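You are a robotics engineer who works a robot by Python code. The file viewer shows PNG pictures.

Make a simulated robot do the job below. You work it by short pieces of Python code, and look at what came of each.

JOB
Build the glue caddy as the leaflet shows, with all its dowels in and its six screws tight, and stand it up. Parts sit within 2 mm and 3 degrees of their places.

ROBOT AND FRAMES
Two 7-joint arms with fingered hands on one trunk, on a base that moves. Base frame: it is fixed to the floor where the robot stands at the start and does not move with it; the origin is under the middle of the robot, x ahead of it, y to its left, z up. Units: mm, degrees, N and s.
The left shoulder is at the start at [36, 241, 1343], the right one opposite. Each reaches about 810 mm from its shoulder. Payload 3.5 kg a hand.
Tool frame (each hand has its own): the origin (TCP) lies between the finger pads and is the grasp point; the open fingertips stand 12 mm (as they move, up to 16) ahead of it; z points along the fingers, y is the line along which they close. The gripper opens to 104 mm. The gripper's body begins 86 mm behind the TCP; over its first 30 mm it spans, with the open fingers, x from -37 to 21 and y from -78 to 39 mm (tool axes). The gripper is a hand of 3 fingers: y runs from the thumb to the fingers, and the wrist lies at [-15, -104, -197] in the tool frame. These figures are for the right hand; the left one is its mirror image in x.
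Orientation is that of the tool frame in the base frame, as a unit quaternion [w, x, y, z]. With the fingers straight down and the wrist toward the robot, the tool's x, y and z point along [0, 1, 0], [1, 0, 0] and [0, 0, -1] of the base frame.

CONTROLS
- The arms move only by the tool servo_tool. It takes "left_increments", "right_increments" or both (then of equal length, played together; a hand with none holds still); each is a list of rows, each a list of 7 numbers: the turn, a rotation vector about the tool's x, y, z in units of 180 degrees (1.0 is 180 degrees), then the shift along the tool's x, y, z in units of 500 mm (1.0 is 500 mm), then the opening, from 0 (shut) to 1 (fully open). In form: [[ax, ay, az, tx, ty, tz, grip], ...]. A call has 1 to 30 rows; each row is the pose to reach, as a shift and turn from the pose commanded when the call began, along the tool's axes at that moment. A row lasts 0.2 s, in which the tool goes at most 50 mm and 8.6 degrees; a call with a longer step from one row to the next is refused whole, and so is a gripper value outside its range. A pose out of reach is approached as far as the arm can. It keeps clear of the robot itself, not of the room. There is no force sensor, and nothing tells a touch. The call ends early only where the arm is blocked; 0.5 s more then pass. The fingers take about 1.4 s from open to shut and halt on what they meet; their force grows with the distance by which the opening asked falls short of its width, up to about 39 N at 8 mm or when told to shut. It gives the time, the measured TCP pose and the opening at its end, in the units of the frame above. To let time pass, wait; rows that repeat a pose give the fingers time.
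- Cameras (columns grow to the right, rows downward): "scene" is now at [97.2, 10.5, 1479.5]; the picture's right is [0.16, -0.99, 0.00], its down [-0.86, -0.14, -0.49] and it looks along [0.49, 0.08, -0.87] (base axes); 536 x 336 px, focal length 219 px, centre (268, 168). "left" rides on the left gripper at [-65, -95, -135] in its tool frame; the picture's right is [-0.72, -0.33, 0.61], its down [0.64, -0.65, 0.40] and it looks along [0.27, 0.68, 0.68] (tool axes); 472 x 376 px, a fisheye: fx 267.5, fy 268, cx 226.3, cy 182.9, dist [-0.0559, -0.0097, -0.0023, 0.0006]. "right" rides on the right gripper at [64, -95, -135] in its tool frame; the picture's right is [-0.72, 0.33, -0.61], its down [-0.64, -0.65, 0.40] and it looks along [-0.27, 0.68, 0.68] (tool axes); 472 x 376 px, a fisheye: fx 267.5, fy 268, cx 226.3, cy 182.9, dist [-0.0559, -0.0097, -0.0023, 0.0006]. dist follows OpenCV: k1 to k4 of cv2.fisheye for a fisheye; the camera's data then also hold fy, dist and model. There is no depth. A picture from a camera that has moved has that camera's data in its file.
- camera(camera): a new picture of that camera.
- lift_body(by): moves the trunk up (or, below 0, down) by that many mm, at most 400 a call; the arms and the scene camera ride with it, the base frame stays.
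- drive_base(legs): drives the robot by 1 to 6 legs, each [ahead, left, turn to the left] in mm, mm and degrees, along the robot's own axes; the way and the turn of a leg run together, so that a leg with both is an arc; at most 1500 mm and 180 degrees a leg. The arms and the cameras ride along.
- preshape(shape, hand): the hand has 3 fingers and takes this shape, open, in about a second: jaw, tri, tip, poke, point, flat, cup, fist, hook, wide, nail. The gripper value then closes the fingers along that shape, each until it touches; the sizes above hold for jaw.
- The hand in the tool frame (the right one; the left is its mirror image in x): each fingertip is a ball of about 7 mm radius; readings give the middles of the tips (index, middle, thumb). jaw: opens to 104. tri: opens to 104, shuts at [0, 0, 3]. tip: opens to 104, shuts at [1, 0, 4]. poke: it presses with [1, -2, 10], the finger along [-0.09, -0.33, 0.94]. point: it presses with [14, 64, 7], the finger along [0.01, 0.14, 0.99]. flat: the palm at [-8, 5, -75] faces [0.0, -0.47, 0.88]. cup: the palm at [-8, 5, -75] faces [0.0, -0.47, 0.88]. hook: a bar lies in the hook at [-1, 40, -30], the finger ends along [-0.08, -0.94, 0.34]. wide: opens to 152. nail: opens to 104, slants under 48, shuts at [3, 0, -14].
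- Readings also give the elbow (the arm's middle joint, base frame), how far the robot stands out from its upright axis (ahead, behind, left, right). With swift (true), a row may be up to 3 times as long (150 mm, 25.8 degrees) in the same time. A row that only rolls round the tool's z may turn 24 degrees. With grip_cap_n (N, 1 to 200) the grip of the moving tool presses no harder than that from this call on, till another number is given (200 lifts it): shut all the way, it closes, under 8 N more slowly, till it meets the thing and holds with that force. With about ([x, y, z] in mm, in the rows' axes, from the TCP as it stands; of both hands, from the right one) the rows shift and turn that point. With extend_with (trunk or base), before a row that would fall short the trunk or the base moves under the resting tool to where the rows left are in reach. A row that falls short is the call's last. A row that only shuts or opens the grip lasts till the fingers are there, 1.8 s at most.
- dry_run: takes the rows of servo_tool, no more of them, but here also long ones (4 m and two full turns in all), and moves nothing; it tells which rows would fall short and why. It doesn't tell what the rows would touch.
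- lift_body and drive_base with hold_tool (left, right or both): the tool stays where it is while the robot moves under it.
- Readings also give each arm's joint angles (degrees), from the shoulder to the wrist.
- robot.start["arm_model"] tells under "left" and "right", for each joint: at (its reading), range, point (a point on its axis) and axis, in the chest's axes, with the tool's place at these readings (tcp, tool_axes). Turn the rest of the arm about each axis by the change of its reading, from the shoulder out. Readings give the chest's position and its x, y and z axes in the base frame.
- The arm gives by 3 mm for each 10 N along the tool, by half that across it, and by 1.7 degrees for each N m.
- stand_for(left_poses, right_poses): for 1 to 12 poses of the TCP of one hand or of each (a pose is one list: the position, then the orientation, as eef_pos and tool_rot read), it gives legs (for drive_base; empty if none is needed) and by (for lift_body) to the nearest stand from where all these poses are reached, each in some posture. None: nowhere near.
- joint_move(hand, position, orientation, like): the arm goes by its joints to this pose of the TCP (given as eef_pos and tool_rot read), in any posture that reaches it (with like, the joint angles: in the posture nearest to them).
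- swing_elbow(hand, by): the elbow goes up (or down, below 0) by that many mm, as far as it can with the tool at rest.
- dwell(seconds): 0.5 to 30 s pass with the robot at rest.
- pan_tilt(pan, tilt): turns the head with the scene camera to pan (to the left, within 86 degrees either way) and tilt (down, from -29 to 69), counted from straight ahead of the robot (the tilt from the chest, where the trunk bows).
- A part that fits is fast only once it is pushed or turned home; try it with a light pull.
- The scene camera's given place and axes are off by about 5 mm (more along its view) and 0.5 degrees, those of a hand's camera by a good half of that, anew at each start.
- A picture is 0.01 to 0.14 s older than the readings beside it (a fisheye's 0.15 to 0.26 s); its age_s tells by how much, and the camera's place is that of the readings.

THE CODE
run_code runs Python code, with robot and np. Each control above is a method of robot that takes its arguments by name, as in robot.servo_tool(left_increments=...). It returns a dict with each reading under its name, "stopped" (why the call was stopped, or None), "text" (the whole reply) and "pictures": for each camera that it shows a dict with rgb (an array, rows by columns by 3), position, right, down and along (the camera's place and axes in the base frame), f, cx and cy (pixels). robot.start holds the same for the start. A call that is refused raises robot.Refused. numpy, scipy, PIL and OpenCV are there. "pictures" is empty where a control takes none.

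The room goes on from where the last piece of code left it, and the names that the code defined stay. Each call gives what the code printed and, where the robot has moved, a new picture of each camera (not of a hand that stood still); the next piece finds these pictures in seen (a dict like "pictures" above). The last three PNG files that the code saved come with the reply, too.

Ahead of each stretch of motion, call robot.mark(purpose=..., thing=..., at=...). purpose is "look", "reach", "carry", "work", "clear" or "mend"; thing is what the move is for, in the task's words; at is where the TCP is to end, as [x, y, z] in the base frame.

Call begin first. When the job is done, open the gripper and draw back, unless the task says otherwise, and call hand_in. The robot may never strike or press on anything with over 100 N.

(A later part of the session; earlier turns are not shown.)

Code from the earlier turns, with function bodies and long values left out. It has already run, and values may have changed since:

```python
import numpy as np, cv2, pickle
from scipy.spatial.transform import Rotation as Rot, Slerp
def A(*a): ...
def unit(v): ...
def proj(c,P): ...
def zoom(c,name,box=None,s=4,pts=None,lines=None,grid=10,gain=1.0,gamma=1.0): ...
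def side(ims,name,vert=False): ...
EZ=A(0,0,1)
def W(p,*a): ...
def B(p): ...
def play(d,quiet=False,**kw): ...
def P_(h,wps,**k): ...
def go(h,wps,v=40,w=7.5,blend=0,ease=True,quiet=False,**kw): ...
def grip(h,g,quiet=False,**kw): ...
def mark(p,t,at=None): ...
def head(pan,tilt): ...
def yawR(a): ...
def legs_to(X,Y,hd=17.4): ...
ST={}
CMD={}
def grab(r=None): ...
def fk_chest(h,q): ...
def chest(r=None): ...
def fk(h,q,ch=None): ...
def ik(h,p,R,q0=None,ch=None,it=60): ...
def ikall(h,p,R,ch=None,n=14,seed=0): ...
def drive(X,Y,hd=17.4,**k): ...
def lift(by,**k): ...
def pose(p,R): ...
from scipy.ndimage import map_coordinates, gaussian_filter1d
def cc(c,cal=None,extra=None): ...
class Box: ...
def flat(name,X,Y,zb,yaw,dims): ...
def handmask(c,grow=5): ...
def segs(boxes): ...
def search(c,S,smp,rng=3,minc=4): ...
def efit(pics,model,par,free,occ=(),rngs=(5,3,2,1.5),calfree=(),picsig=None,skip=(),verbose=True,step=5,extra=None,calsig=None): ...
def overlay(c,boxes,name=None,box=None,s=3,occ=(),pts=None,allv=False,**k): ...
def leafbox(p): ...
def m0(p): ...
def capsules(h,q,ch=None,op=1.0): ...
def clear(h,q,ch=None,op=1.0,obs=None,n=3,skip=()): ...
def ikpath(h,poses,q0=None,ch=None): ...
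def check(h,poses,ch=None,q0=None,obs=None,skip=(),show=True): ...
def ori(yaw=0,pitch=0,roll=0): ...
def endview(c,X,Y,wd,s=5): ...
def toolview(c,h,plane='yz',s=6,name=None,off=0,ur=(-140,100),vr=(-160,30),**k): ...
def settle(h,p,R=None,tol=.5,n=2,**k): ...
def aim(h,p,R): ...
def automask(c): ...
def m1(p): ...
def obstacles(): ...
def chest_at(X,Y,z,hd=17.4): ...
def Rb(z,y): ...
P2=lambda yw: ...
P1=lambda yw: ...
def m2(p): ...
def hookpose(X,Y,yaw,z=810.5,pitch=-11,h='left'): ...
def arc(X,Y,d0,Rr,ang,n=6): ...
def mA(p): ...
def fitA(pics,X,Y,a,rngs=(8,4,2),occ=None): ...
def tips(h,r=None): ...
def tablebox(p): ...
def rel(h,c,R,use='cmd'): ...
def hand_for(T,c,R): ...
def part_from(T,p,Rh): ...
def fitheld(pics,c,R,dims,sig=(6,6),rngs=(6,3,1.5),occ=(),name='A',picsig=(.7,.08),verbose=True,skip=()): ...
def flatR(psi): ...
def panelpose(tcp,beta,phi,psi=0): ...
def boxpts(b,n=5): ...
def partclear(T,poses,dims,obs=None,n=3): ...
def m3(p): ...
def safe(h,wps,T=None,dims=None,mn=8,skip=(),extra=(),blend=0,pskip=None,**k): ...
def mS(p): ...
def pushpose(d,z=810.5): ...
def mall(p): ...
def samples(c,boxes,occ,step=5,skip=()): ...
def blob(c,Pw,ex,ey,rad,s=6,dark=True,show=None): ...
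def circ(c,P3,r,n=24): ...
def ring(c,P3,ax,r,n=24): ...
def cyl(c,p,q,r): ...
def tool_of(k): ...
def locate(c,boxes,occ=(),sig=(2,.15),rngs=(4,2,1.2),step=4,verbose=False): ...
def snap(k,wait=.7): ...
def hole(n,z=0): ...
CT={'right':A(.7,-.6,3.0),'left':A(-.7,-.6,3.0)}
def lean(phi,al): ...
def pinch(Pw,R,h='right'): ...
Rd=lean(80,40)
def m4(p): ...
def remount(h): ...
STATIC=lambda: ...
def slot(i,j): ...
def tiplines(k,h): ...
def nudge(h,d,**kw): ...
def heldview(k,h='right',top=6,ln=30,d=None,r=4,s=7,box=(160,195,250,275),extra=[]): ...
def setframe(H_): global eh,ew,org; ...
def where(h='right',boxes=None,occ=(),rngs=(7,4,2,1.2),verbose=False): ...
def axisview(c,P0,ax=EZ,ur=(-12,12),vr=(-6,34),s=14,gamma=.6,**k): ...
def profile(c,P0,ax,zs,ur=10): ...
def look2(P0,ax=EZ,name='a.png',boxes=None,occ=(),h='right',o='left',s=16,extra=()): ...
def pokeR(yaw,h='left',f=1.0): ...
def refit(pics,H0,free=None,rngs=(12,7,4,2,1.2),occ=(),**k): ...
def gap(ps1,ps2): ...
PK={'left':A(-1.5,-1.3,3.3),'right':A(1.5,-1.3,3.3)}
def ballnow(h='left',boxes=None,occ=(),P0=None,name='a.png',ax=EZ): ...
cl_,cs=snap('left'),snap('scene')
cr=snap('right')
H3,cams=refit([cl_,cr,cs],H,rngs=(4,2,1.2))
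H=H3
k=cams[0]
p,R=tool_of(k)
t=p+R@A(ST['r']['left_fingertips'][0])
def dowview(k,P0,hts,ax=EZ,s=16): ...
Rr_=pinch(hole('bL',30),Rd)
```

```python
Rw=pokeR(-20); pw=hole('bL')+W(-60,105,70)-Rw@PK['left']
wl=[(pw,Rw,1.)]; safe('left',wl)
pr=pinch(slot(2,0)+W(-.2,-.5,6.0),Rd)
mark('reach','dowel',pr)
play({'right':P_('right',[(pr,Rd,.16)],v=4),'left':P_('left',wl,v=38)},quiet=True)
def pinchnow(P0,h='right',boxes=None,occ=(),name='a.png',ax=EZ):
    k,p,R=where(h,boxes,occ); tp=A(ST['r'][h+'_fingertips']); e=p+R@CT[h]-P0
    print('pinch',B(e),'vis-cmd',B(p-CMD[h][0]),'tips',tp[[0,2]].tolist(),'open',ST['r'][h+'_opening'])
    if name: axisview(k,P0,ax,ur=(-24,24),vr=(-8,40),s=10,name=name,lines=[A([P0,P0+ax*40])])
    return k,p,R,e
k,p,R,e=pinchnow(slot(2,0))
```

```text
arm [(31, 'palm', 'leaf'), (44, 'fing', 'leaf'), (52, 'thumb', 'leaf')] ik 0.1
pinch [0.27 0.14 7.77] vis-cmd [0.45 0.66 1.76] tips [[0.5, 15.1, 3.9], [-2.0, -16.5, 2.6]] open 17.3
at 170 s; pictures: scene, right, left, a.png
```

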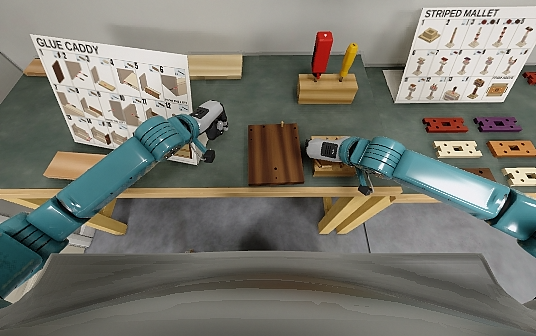

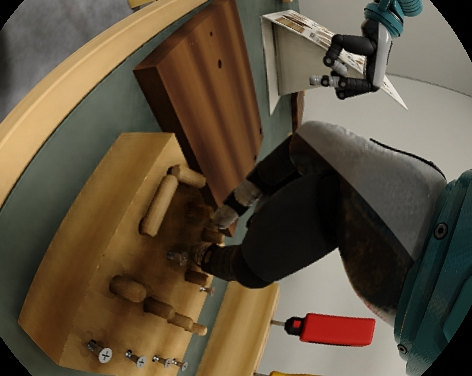

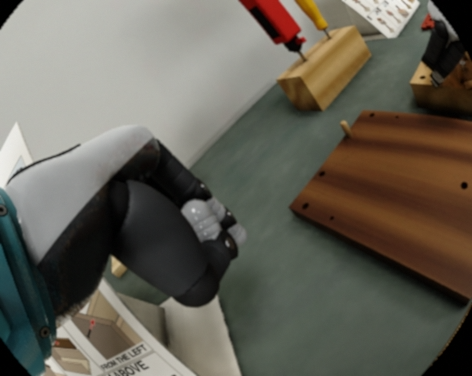

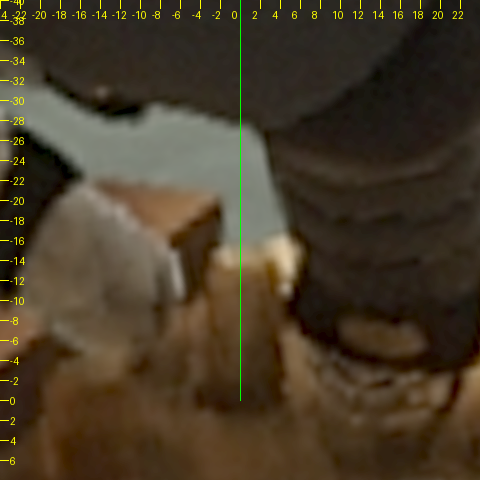

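```python
zoom(k,'c.png',(290,0,420,120),8,gamma=.7)
grip('right',0,grip_cap_n=5,quiet=True); print(ST['r']['right_opening'],ST['r']['right_fingertips'])
mark('carry','dowel',pinch(hole('bL',20),Rd))
p0=CMD['right'][0]
play({'right':[(p0,Rd,0)]+[(p0+EZ*z,Rd,0) for z in (4,10,18,26)]},quiet=True)
k,p,R,e=pinchnow(slot(2,0),name=None)
side([heldview(k),heldview(k,ln=.1,r=.1)],'a.png')
```

```text
11.5 [[0.5, 15.1, 3.9], [-9.4, -4.3, -47.8], [-2.7, -11.9, 3.3]]
pinch [ 0.17 -2.28 32.13] vis-cmd [ 0.37 -1.78  0.13] tips [[0.7, 13.4, 2.9], [0.8, -5.4, 3.3]] open 7.3
at 174 s; pictures: scene, right, c.png, a.png
```

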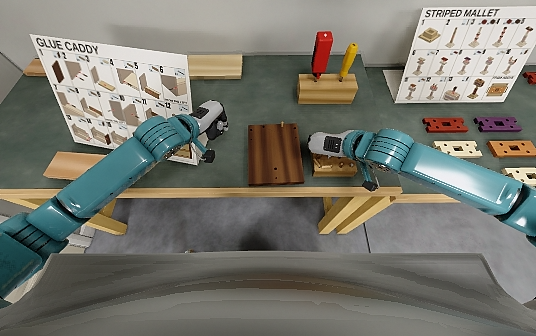

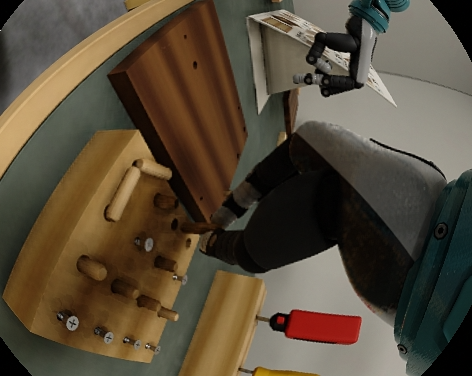

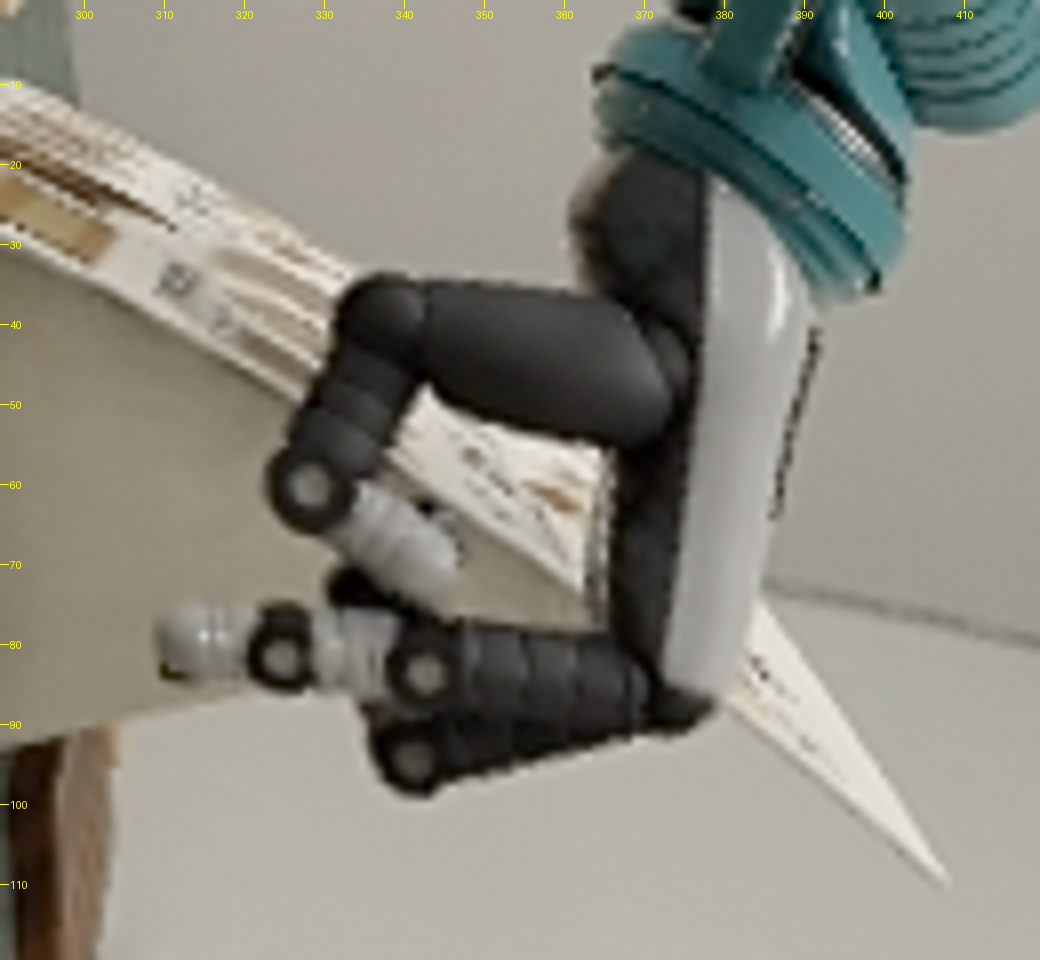

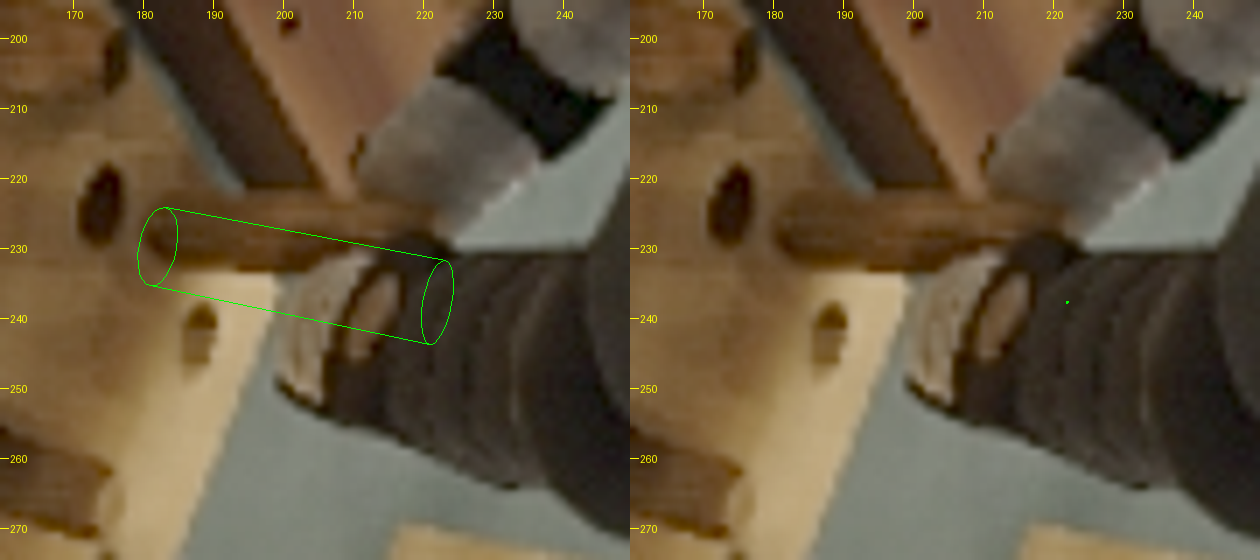

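```python
pt=pinch(hole('bL',40)+W(0,-4,0),Rd)
wr=[(CMD['right'][0]+W(10,16,10),Rd,0),(pt+EZ*20+W(-8,-14,0),Rd,0),(pt,Rd,0)]
go('right',wr,v=30,blend=10,quiet=True)
k,cl,p,R=look2(hole('bL',12),name='a.png')
uv=proj(cl,hole('bL',30))
side([heldview(k,ln=.1,r=.1),zoom(cl,None,(uv[0]-25,uv[1]-25,uv[0]+25,uv[1]+25),11,gamma=.7)],'b.png')
```

```text
pinch-target [ 2.06 -3.28 29.25] vis-cmd [2.06 0.72 1.25] open 7.3 tips [[0.7, 13.4, 2.9], [-9.1, -4.2, -52.4], [-0.6, -5.7, 2.9]]
right u [ 0.43 -0.9   0.  ] left u [-0.44 -0.9   0.  ]
at 176 s; pictures: scene, right, a.png, b.png
```

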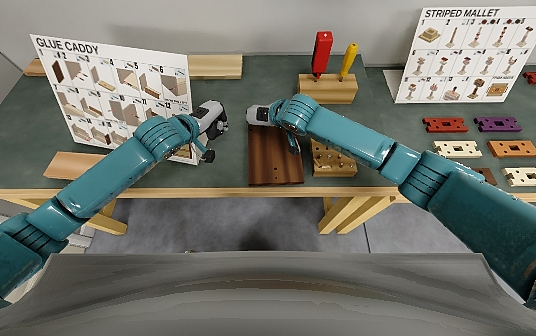

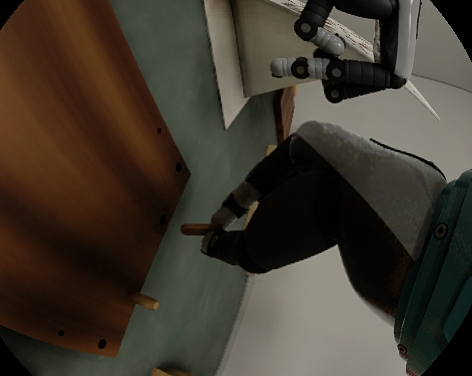

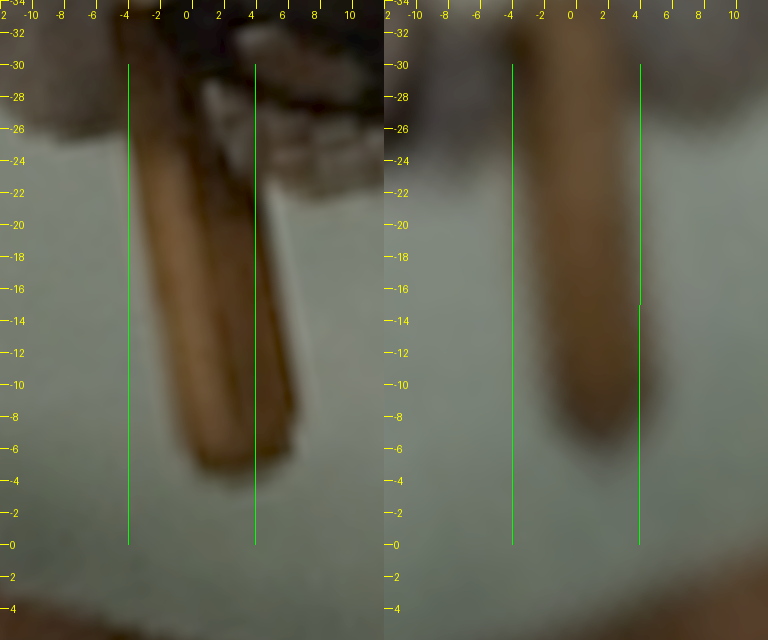

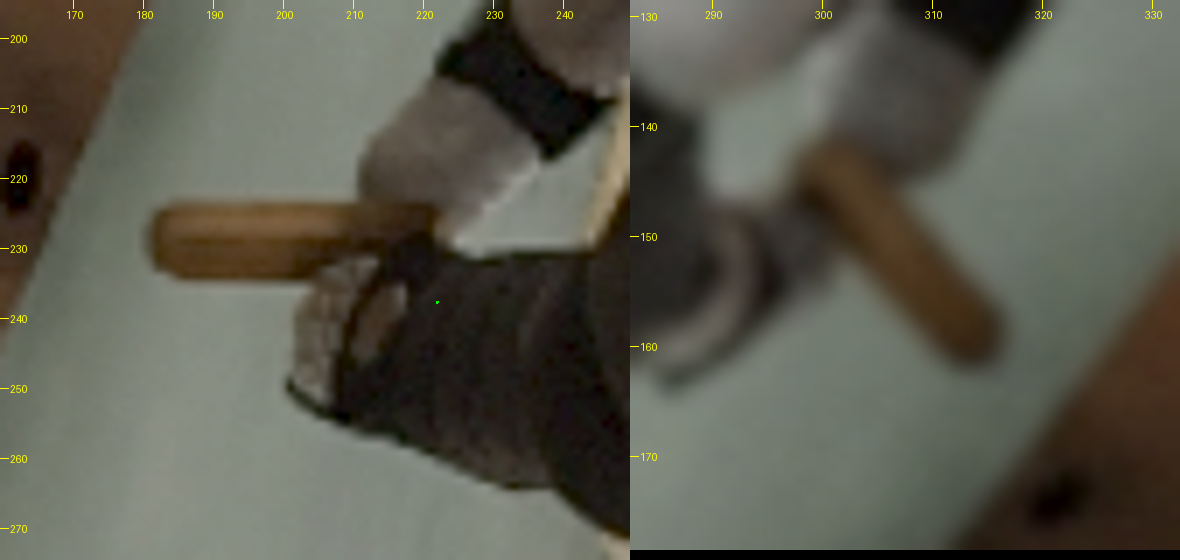

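```python
def _grad(pr,sig):
    d=gaussian_filter1d(pr,sig,axis=-2,order=1); dl=d.mean(-1,keepdims=True)
    return np.sqrt(dl[...,0]**2+4*((d-dl)**2).sum(-1))
def _peak(U,g,c0,rng):
    m=np.abs(U-c0)<=rng; i=np.argmax(np.where(m,g,-1)); i=min(max(i,1),len(U)-2); a,b_,c_=g[i-1],g[i],g[i+1]
    return U[i]+(U[1]-U[0])*np.clip(.5*(a-c_)/min(a-2*b_+c_,-1e-6),-1,1),b_
def fitrod(cams,tip,d,r=4,ss=(3,5,7,9,11,13,15),re=3,prior=(8,.4),verbose=True,rngs=(3,2,1.5),useend=True):
    """tip: free end, d: from the tip along the rod"""
    tip=A(tip); d=unit(d); t0=tip.copy(); d0=d.copy()
    for rng in rngs:
        rows=[];rhs=[];wt=[]
        for ci,c in enumerate(cams):
            v=unit(tip-c['position']); u=unit(np.cross(v,d)); U=np.arange(-r-6,r+6.01,.2); px=np.linalg.norm(tip-c['position'])/c['f']
            sl=ss[ci] if isinstance(ss,list) else ss
            for s in sl:
                Pp=tip+(s+np.arange(-1,1.1,.5))[:,None,None]*d+U[None,:,None]*u; uv=proj(c,Pp).astype(np.float32)
                pr=cv2.remap(c['rgb'].astype(np.float32),uv[...,0],uv[...,1],cv2.INTER_CUBIC).mean(0); g=_grad(pr,2.5*px)
                # symmetric pair of edges
                cs=np.arange(-rng,rng+.01,.1); sc=np.sqrt(np.interp(cs-r*.95,U,g)*np.interp(cs+r*.95,U,g)); c0=cs[np.argmax(sc)]
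                e1,g1=_peak(U,g,c0-r*.95,1.2); e2,g2=_peak(U,g,c0+r*.95,1.2)
                rows.append(np.r_[u,u*s]); rhs.append((e1+e2)/2); wt.append(1/(.25*px+abs(e2-e1-1.9*r)*.3))
            if useend:
                ct=abs(v@d); st=np.sqrt(1-ct*ct); ext=max(re*ct/st,r*ct/st-(r-re)); S=np.arange(-10,6,.2)
                Pp=tip+S[None,:,None]*d+np.arange(-1,1.1,.5)[:,None,None]*u; uv=proj(c,Pp).astype(np.float32)
                pr=cv2.remap(c['rgb'].astype(np.float32),uv[...,0],uv[...,1],cv2.INTER_CUBIC).mean(0); e,g1=_peak(S,_grad(pr,3*px),-ext,rng+1.5)
                wv=unit(d-v*(v@d)); rows.append(np.r_[wv/(wv@d),0,0,0]); rhs.append(e+ext); wt.append(1/(1.0*px))
        M=A(rows)*A(wt)[:,None]; b=A(rhs)*A(wt)
        M=np.r_[M,np.c_[np.eye(3),np.zeros((3,3))]/prior[0],np.c_[np.zeros((3,3)),np.eye(3)]/prior[1],[np.r_[0,0,0,d*100]]]; b=np.r_[b,(t0-tip)/prior[0],(d0-d)/prior[1],0]
        x=np.linalg.lstsq(M,b,rcond=None)[0]; tip=tip+x[:3]; d=unit(d+x[3:]); res=(A(rows)@x-A(rhs))
    if verbose: print('rod resid',np.round(np.sqrt((res**2).mean()),2),np.abs(res).max().round(2))
    return tip,d
def rodview(cams,tip,d,ln=30,r=4,name='a.png',extra=()):
    ims=[]
    for c in cams:
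        uv=proj(c,tip+d*ln*.3); hw=max(16,26*c['f']/np.linalg.norm(tip-c['position']))
        ims.append(zoom(c,None,(uv[0]-hw,uv[1]-hw,uv[0]+hw,uv[1]+hw),280/hw,lines=cyl(c,tip+d,tip+d*(ln-1),r)+[ring(c,P_x,EZ,4) for P_x in extra],gamma=.6))
    return side(ims,name)
tip,d=fitrod([k,cl],hole('bL',18)+W(1,-2.7,0),W(-.1,.14,1))
print('tip-hole',B(tip-hole('bL')),'dir',B(d),np.degrees(np.arccos(d[2])),'tool tip',R.T@(tip-p),R.T@d)
rodview([k,cl],tip,d,extra=[hole('bL')])
dowview(k,hole('bR'),[None,18,20,22]).save('b.png')
```

```text
rod resid 0.27 1.0
tip-hole [ 1.58 -2.87 17.59] dir [-0.06  0.16  0.98] 9.943923074531737 tool tip [16.3  -0.2  20.79] [-0.57  0.15 -0.81]
at 176 s; pictures: a.png, b.png
```

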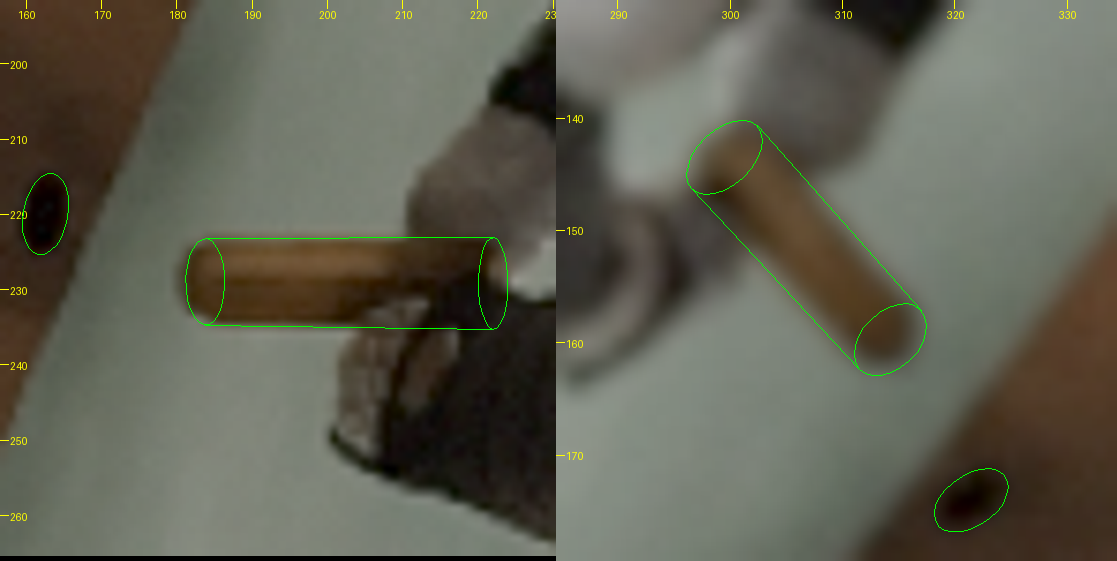

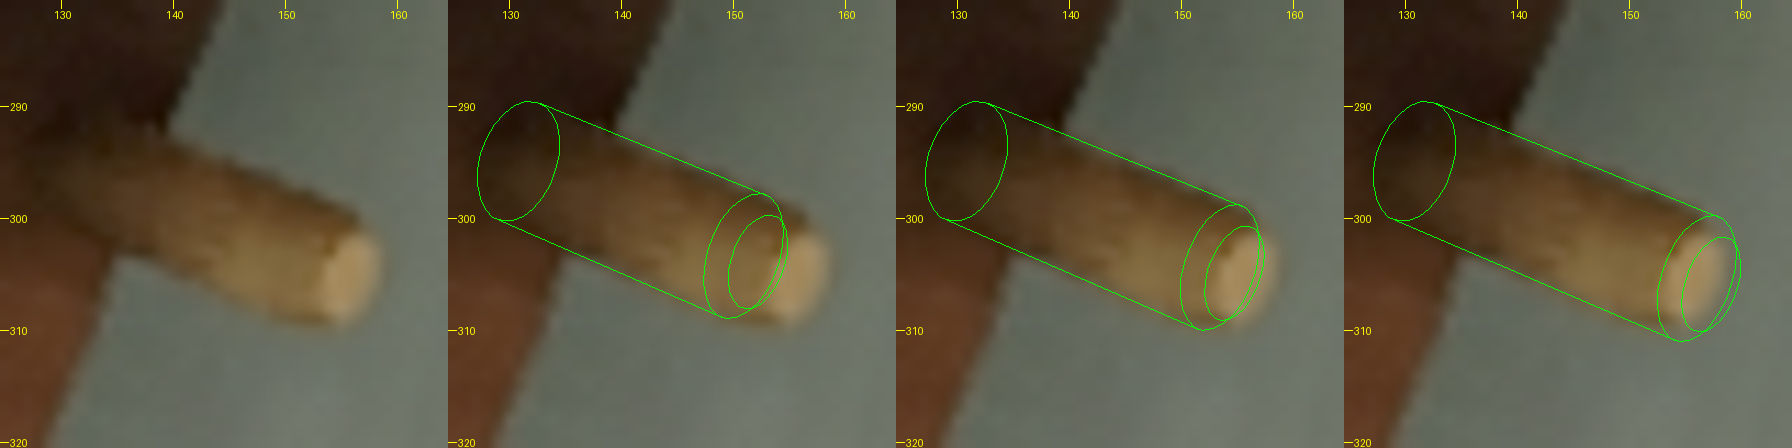

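```python
def rot_to(a,b):
    a=unit(a); b=unit(b); ax=np.cross(a,b); s=np.linalg.norm(ax)
    return np.eye(3) if s<1e-9 else Rot.from_rotvec(ax/s*np.arctan2(s,a@b)).as_matrix()
def rodgoal(h,tip,d,P1_,ax=EZ,f=1.0):
    """command that takes the seen tip to P1_ and the rod along ax"""
    Q=rot_to(d,unit(d+f*(ax-d))); p0,R0=CMD[h]
    return P1_+Q@(p0-tip),Q@R0
def rodnow(P0,h='right',o='left',boxes=None,occ=(),ax=EZ,name='a.png',**kw):
    global ROD
    k,p,R=where(h,boxes,occ); cl=locate(snap(o),boxes or STATIC(),occ=occ,sig=(2.5,.3),rngs=(7,4,2,1.2))
    tip,d=fitrod([k,cl],p+R@ROD[0],R@ROD[1],**kw); ROD=(R.T@(tip-p),R.T@d)
    print('tip-hole',B(tip-P0),'dir',B(d),round(np.degrees(np.arccos(d@ax)),1),'tool',ROD[0],'vis-cmd',B(p-CMD[h][0]),'open',ST['r'][h+'_opening'])
    if name: rodview([k,cl],tip,d,extra=[P0],name=name)
    return k,cl,tip,d
ROD=(R.T@(tip-p),R.T@d)
pg,Rg=rodgoal('right',tip,d,hole('bL',6)+W(.8,0,0))
mark('carry','dowel',pg)
go('right',[(pg,Rg,0)],v=4,w=3,quiet=True)
k,cl,tip,d=rodnow(hole('bL'))
```

```text
rod resid 0.88 3.22
tip-hole [ 1.42 -0.93  0.53] dir [-0.02  0.01  1.  ] 1.4 tool [18.06 -0.55 23.93] vis-cmd [ 2.22 -0.38 -0.63] open 7.3
at 178 s; pictures: scene, right, a.png
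```

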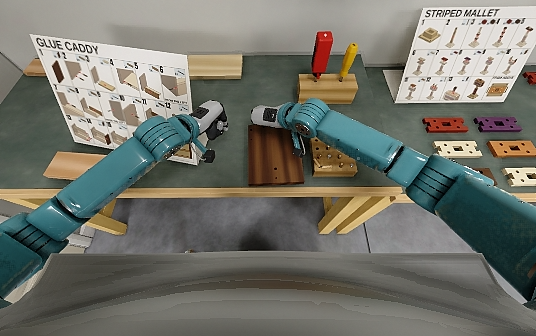

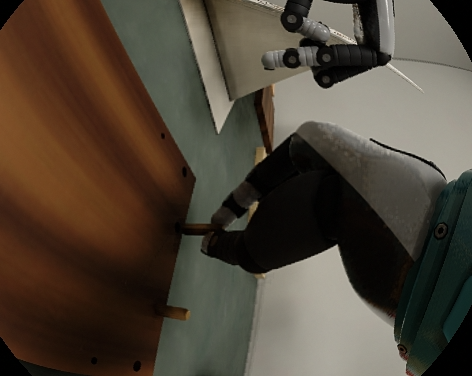

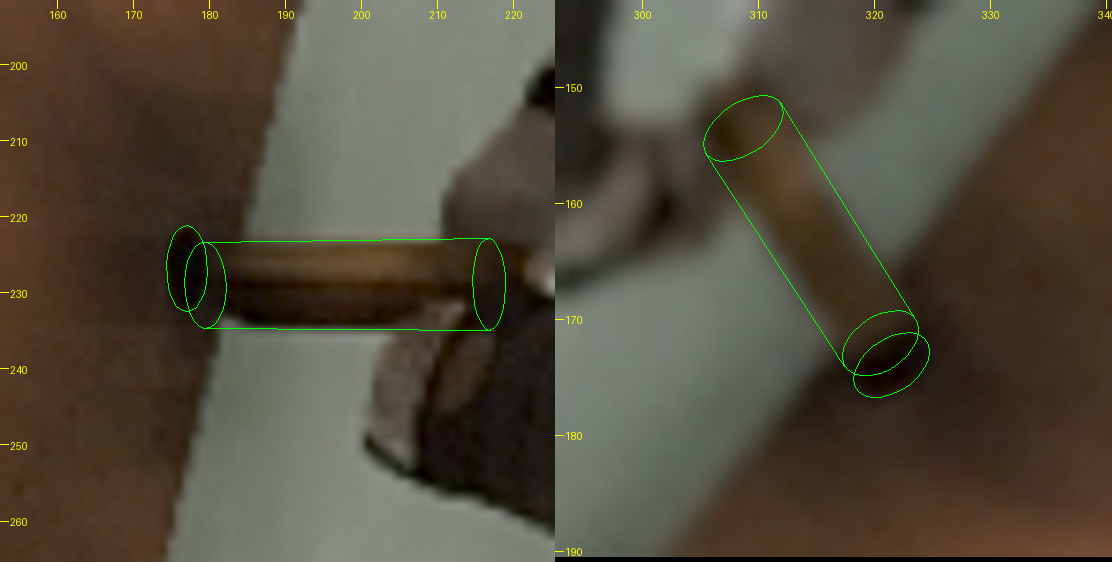

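```python
ROD=(A(16.3,-.2,20.8),ROD[1])
p0=CMD['right'][0]+W(-1.3,.7,0)
play({'right':[(p0-EZ*z,Rg,0) for z in (2,4,6,8.5)]},quiet=True)
k,cl,tip,d=rodnow(hole('bL'),useend=False,ss=(9,11,13,15,17))
```

```text
rod resid 0.11 0.22
tip-hole [ 0.78 -0.11 -3.5 ] dir [-0.06  0.01  1.  ] 3.6 tool [15.72 -0.86 21.04] vis-cmd [2.7  0.36 0.17] open 7.7
at 179 s; pictures: scene, right, a.png
```

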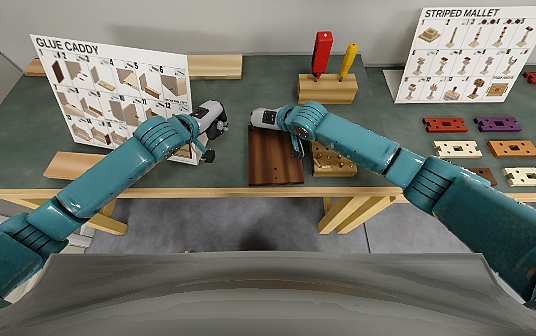

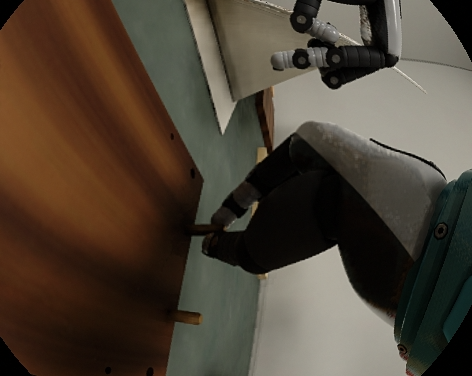

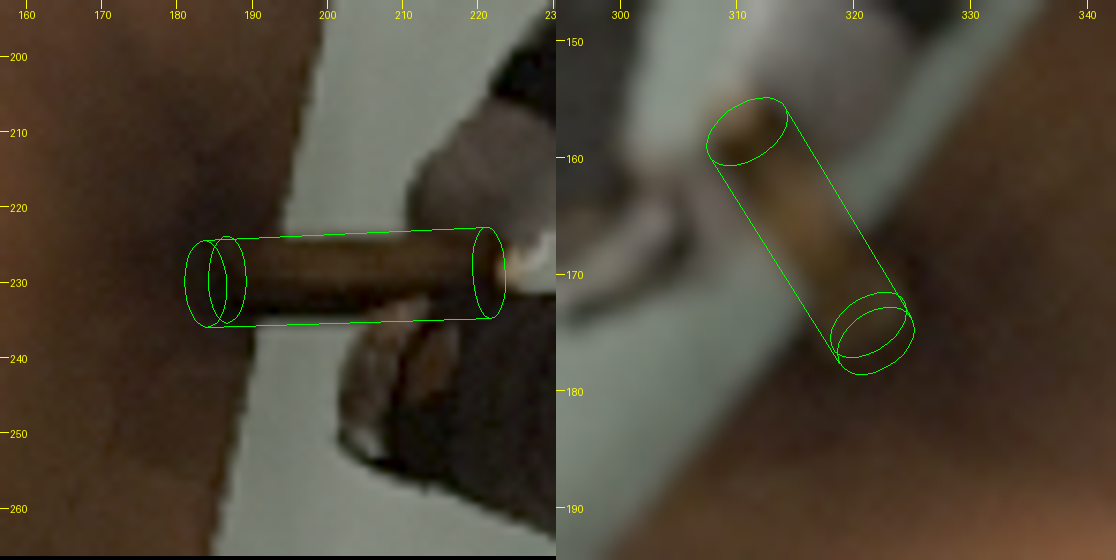

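```python
p0=CMD['right'][0]
mark('work','dowel',p0-EZ*4)
play({'right':[(p0-EZ*2,Rg,0),(p0-EZ*4.5,Rg,0)]},quiet=True)
grip('right',.16,quiet=True)
p0=CMD['right'][0]
RWATCH=pinch(hole('bR')+W(-25,-70,62),Rd)
wr=[(p0+EZ*24,Rg,.16),(RWATCH,Rd,.16)]
Rp=pokeR(-20)
pb=hole('bL',39)+W(1.0,-.3,0)-Rp@PK['left']
wl=[(pb+EZ*22,Rp,1.),(pb,Rp,1.)]
safe('left',wl,blend=8)
rr=P_('right',wr,v=22,blend=8); ll=[(CMD['left'][0],CMD['left'][1],1.)]*3+P_('left',wl,v=22,blend=8); g_=gap(ll,rr); print(g_,len(rr),len(ll)); assert g_[0]>12
mark('reach','dowel',pb)
play({'right':rr,'left':ll},quiet=True)
def ball2(P0,h='left',o='right',boxes=None,occ=(),name='a.png',ax=EZ,vr=(-4,50),s=11,marks=(18,20)):
    k,p,R=where(h,boxes,occ); t=p+R@A(ST['r'][h+'_fingertips'][0]); tn=p+R@PK[h]
    k2=locate(snap(o),boxes or STATIC(),occ=occ,sig=(2.5,.3),rngs=(7,4,2,1.2))
    print('ball',B(t-P0),'nominal',B(tn-P0),'vis-cmd',B(p-CMD[h][0]),'tip',ST['r'][h+'_fingertips'][0])
    ims=[]
    for c_ in (k,k2):
        im,u=axisview(c_,P0,ax,ur=(-16,16),vr=vr,s=s,lines=[A([P0,P0+ax*50])],pts=[tn]); ims.append(im); print(B(u),end=' ')
    print(); im=side(ims,name); return k,k2,im
k,k2,im=ball2(hole('bL'))
```

```text
arm [(36, 'palm', 'leaf'), (50, 'thumb', 'table'), (55, 'fing', 'leaf')] ik 0.1
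(49, 1, 'fing', 'fing') 9 12
ball [ 0.49 -2.4  40.2 ] nominal [-0.27 -0.42 39.88] vis-cmd [-1.27 -0.13  0.89] tip [-3.1, 0.1, 3.6]
[ 0.04 -1.    0.  ] [ 0.75 -0.66  0.  ]
at 184 s; pictures: scene, right, left, a.png
```

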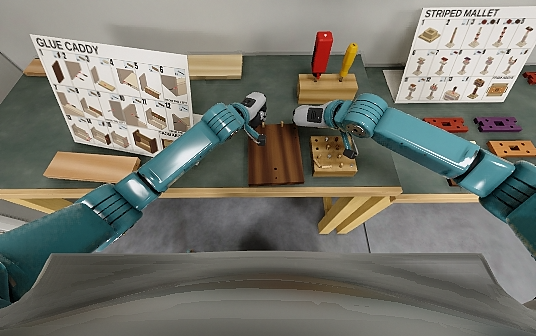

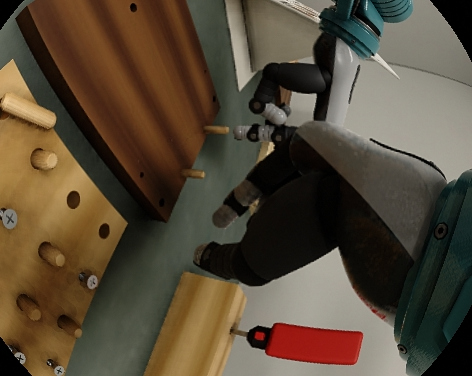

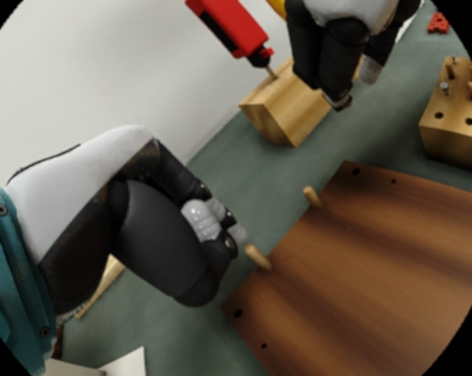

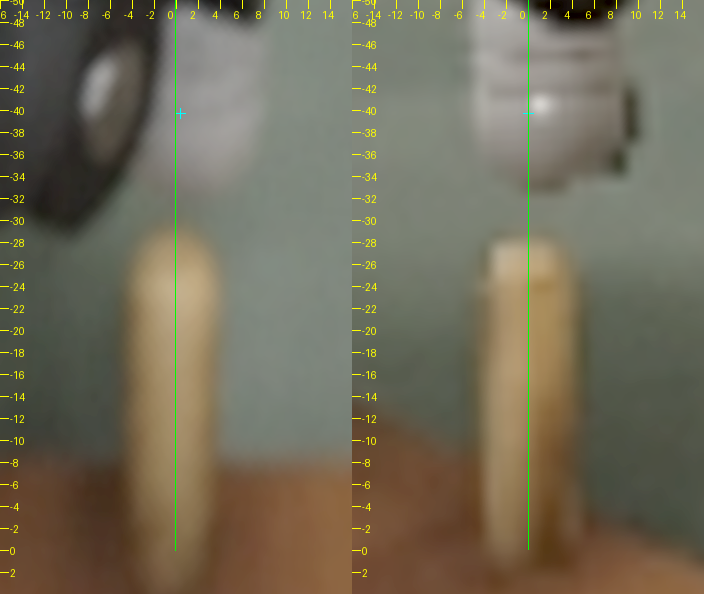

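```python
PK['left']=PK['left']+Rp.T@W(1.5,-1.1,0); print(PK['left'])
PK['right']=PK['left']*A(-1,1,1)
p0=CMD['left'][0]+W(-1.6,1.6,0)
mark('work','dowel',p0-EZ*14)
ims=[]
play({'left':[(p0-EZ*z,Rp,1.) for z in (2,5,8,11)]},quiet=True)
k,k2,im=ball2(hole('bL'),name=None); ims.append(im)
go('left',[(p0-EZ*16,None,None)],v=2.5,quiet=True)
k,k2,im=ball2(hole('bL'),name=None); ims.append(im)
side(ims,'a.png')
```

```text
[-1.99  0.38  3.94]
ball [-1.03 -0.05 31.91] nominal [ 0.21 -0.77 31.44] vis-cmd [-0.7  -0.98  3.44] tip [-1.8, -0.8, 3.0]
[ 0.03 -1.    0.  ] [ 0.75 -0.66  0.  ] 
ball [-0.44 -0.66 30.63] nominal [ 0.42 -1.16 29.89] vis-cmd [-0.5  -1.36  6.89] tip [-1.9, -0.3, 2.9]
[ 0.04 -1.    0.  ] [ 0.75 -0.66  0.  ]
at 186 s; pictures: scene, left, a.png
```

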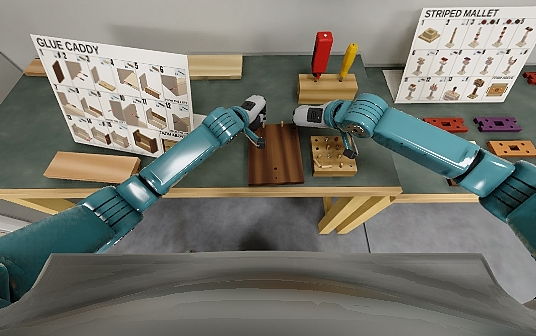

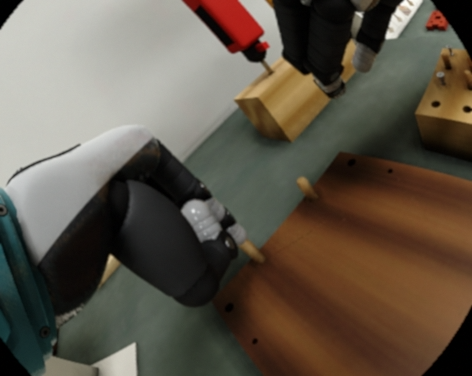

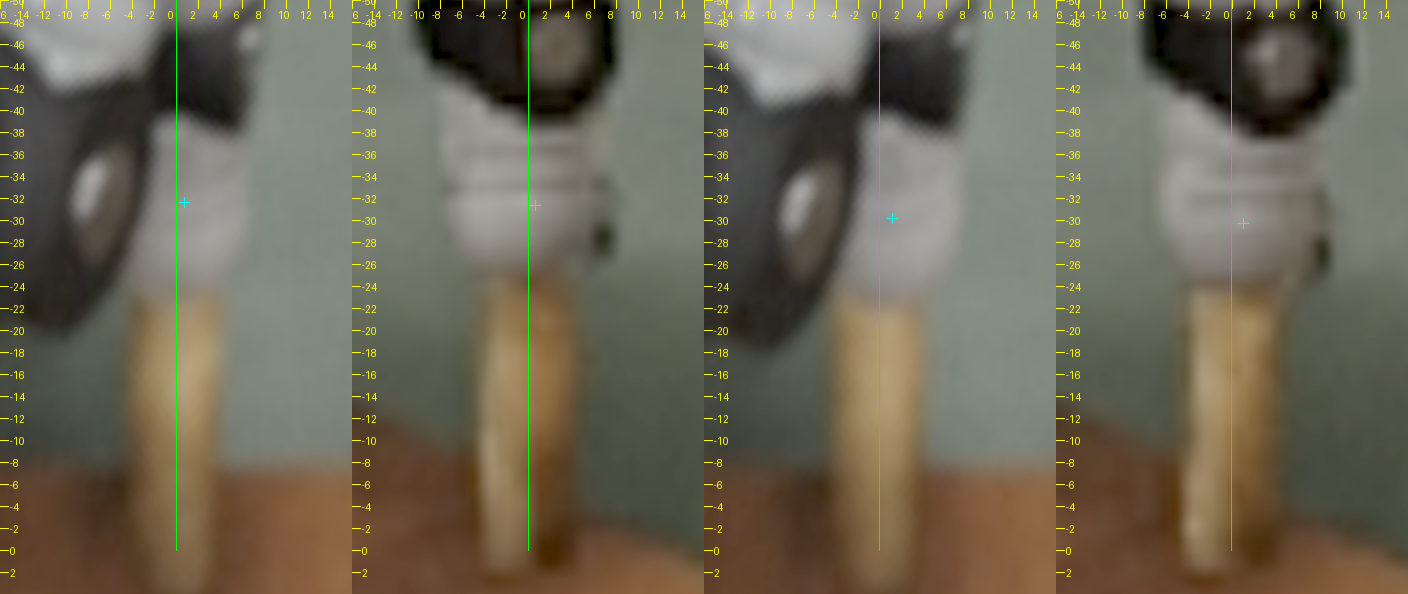

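```python
ims=[]
p0=CMD['left'][0]+W(-.6,.9,0)
go('left',[(p0-EZ*5,None,None)],v=2.5,quiet=True)
k,k2,im=ball2(hole('bL'),name=None); ims.append(im)
go('left',[(p0-EZ*9,None,None)],v=2,quiet=True)
k,k2,im=ball2(hole('bL'),name=None); ims.append(im)
side(ims,'a.png'); zoom(k2,'b.png',(190,60,330,170),8,gamma=.7)
```

```text
ball [ 0.63 -1.02 28.77] nominal [-0.34 -0.56 27.26] vis-cmd [-0.68 -1.65  9.25] tip [-2.2, 1.9, 2.9]
[ 0.03 -1.    0.  ] [ 0.75 -0.66  0.  ] 
ball [ 1.09 -1.47 27.44] nominal [ 0.12 -1.01 25.93] vis-cmd [-0.22 -2.09 11.9 ] tip [-2.2, 1.9, 2.9]
[ 0.03 -1.    0.  ] [ 0.75 -0.66  0.  ]
at 189 s; pictures: scene, left, a.png, b.png
```

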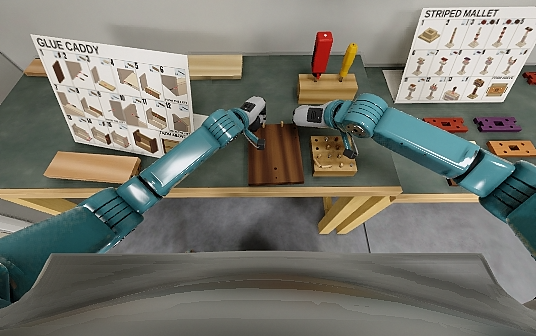

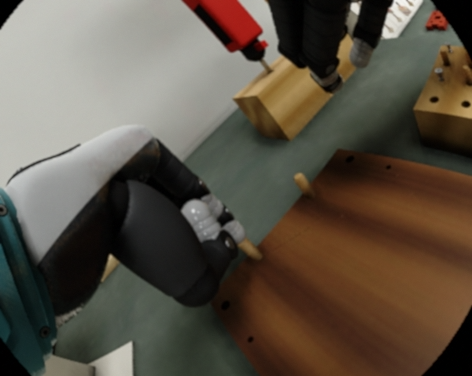

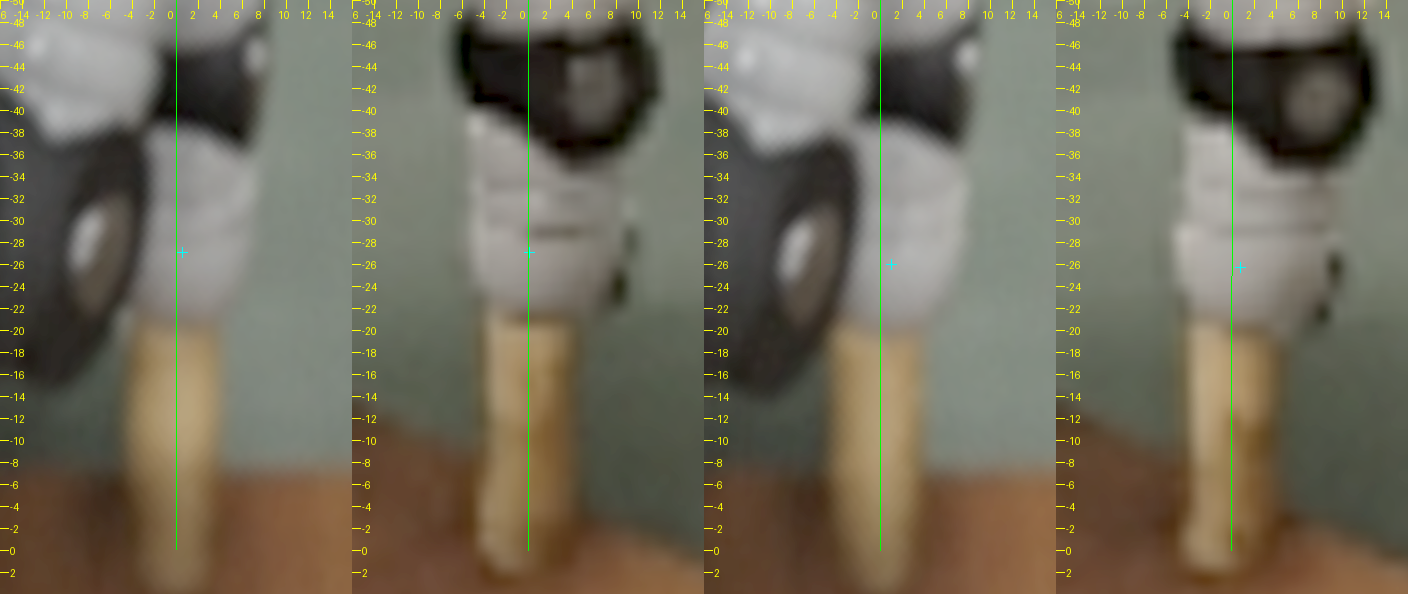

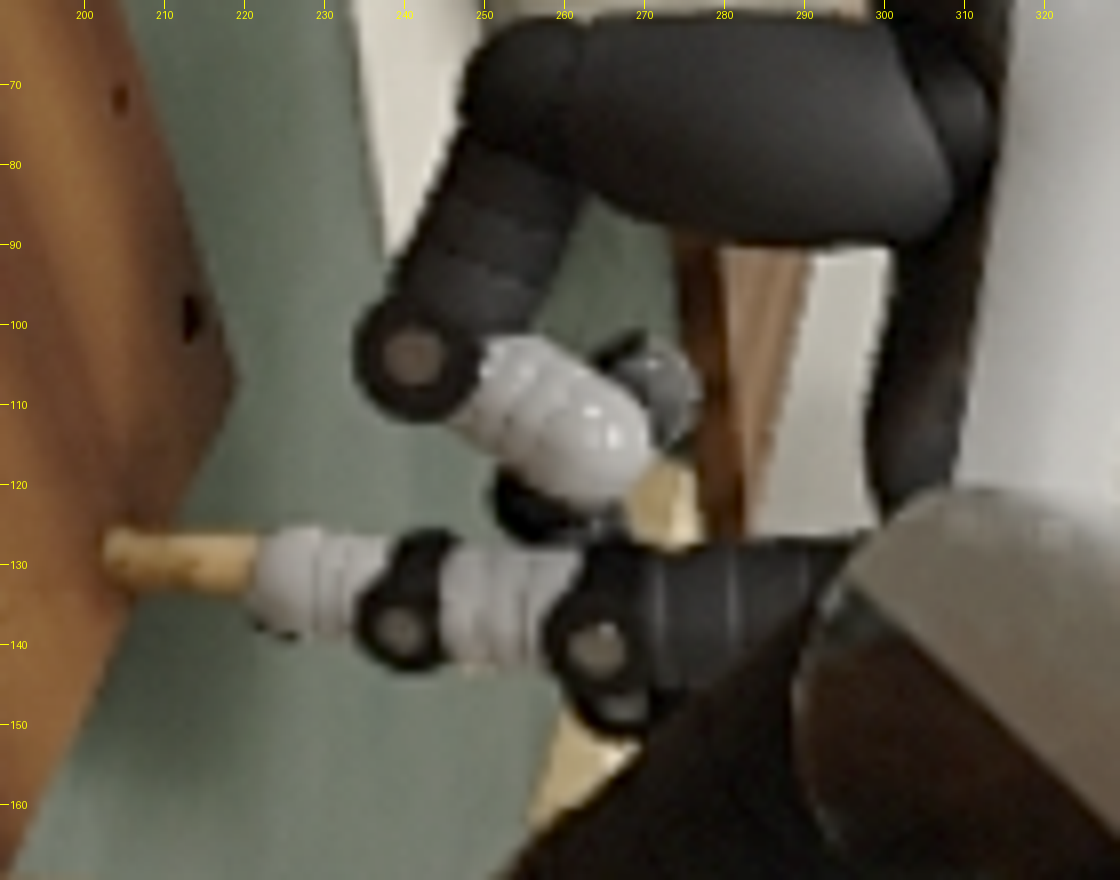

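```python
ims=[]
p0=CMD['left'][0]+W(-2.2,2.0,0)
go('left',[(p0-EZ*1,None,None),(p0-EZ*4,None,None)],v=2.5,quiet=True)
k,k2,im=ball2(hole('bL'),name='a.png')
zoom(k2,'b.png',(190,60,330,170),8,gamma=.7)
```

```text
ball [-0.93  0.63 24.82] nominal [ 0.93 -0.58 24.14] vis-cmd [ 2.77 -3.65 14.1 ] tip [-1.6, -1.4, 2.5]
[ 0.02 -1.    0.  ] [ 0.75 -0.66  0.  ]
at 190 s; pictures: scene, a.png, b.png
```

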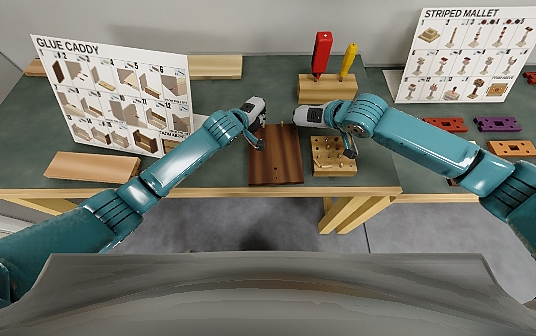

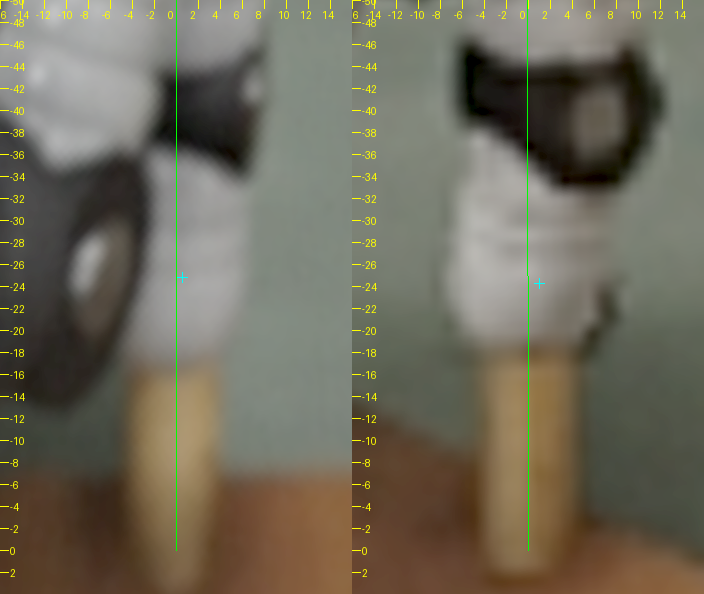

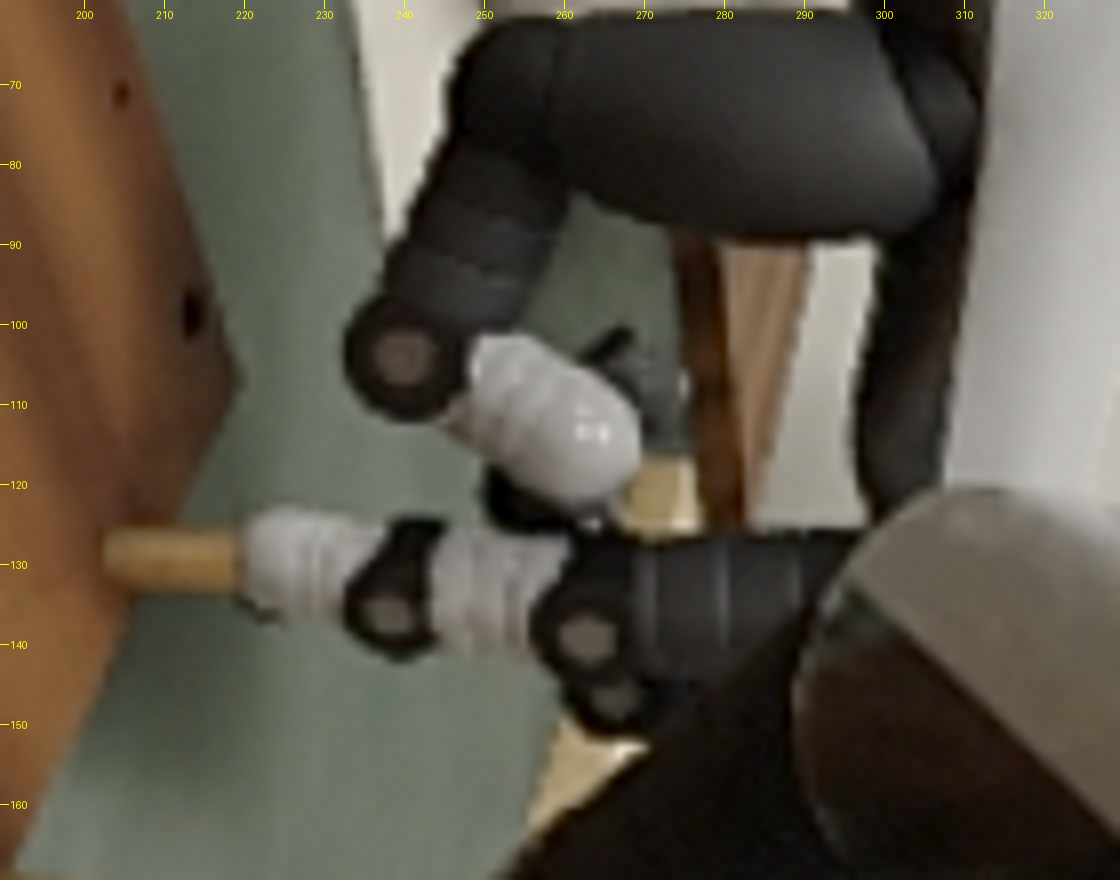

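```python
p0=CMD['left'][0]+W(.5,0,0)
go('left',[(p0-EZ*4,None,None)],v=2.2,quiet=True)
k,k2,im=ball2(hole('bL'),name='a.png')
zoom(k2,'b.png',(190,60,330,170),8,gamma=.7)
```

```text
ball [-0.82 -0.07 24.4 ] nominal [ 2.5  -0.24 23.53] vis-cmd [ 3.83 -3.31 17.49] tip [-3.1, -2.3, 2.1]
[ 0.02 -1.    0.  ] [ 0.75 -0.66  0.  ]
at 191 s; pictures: scene, a.png, b.png
```

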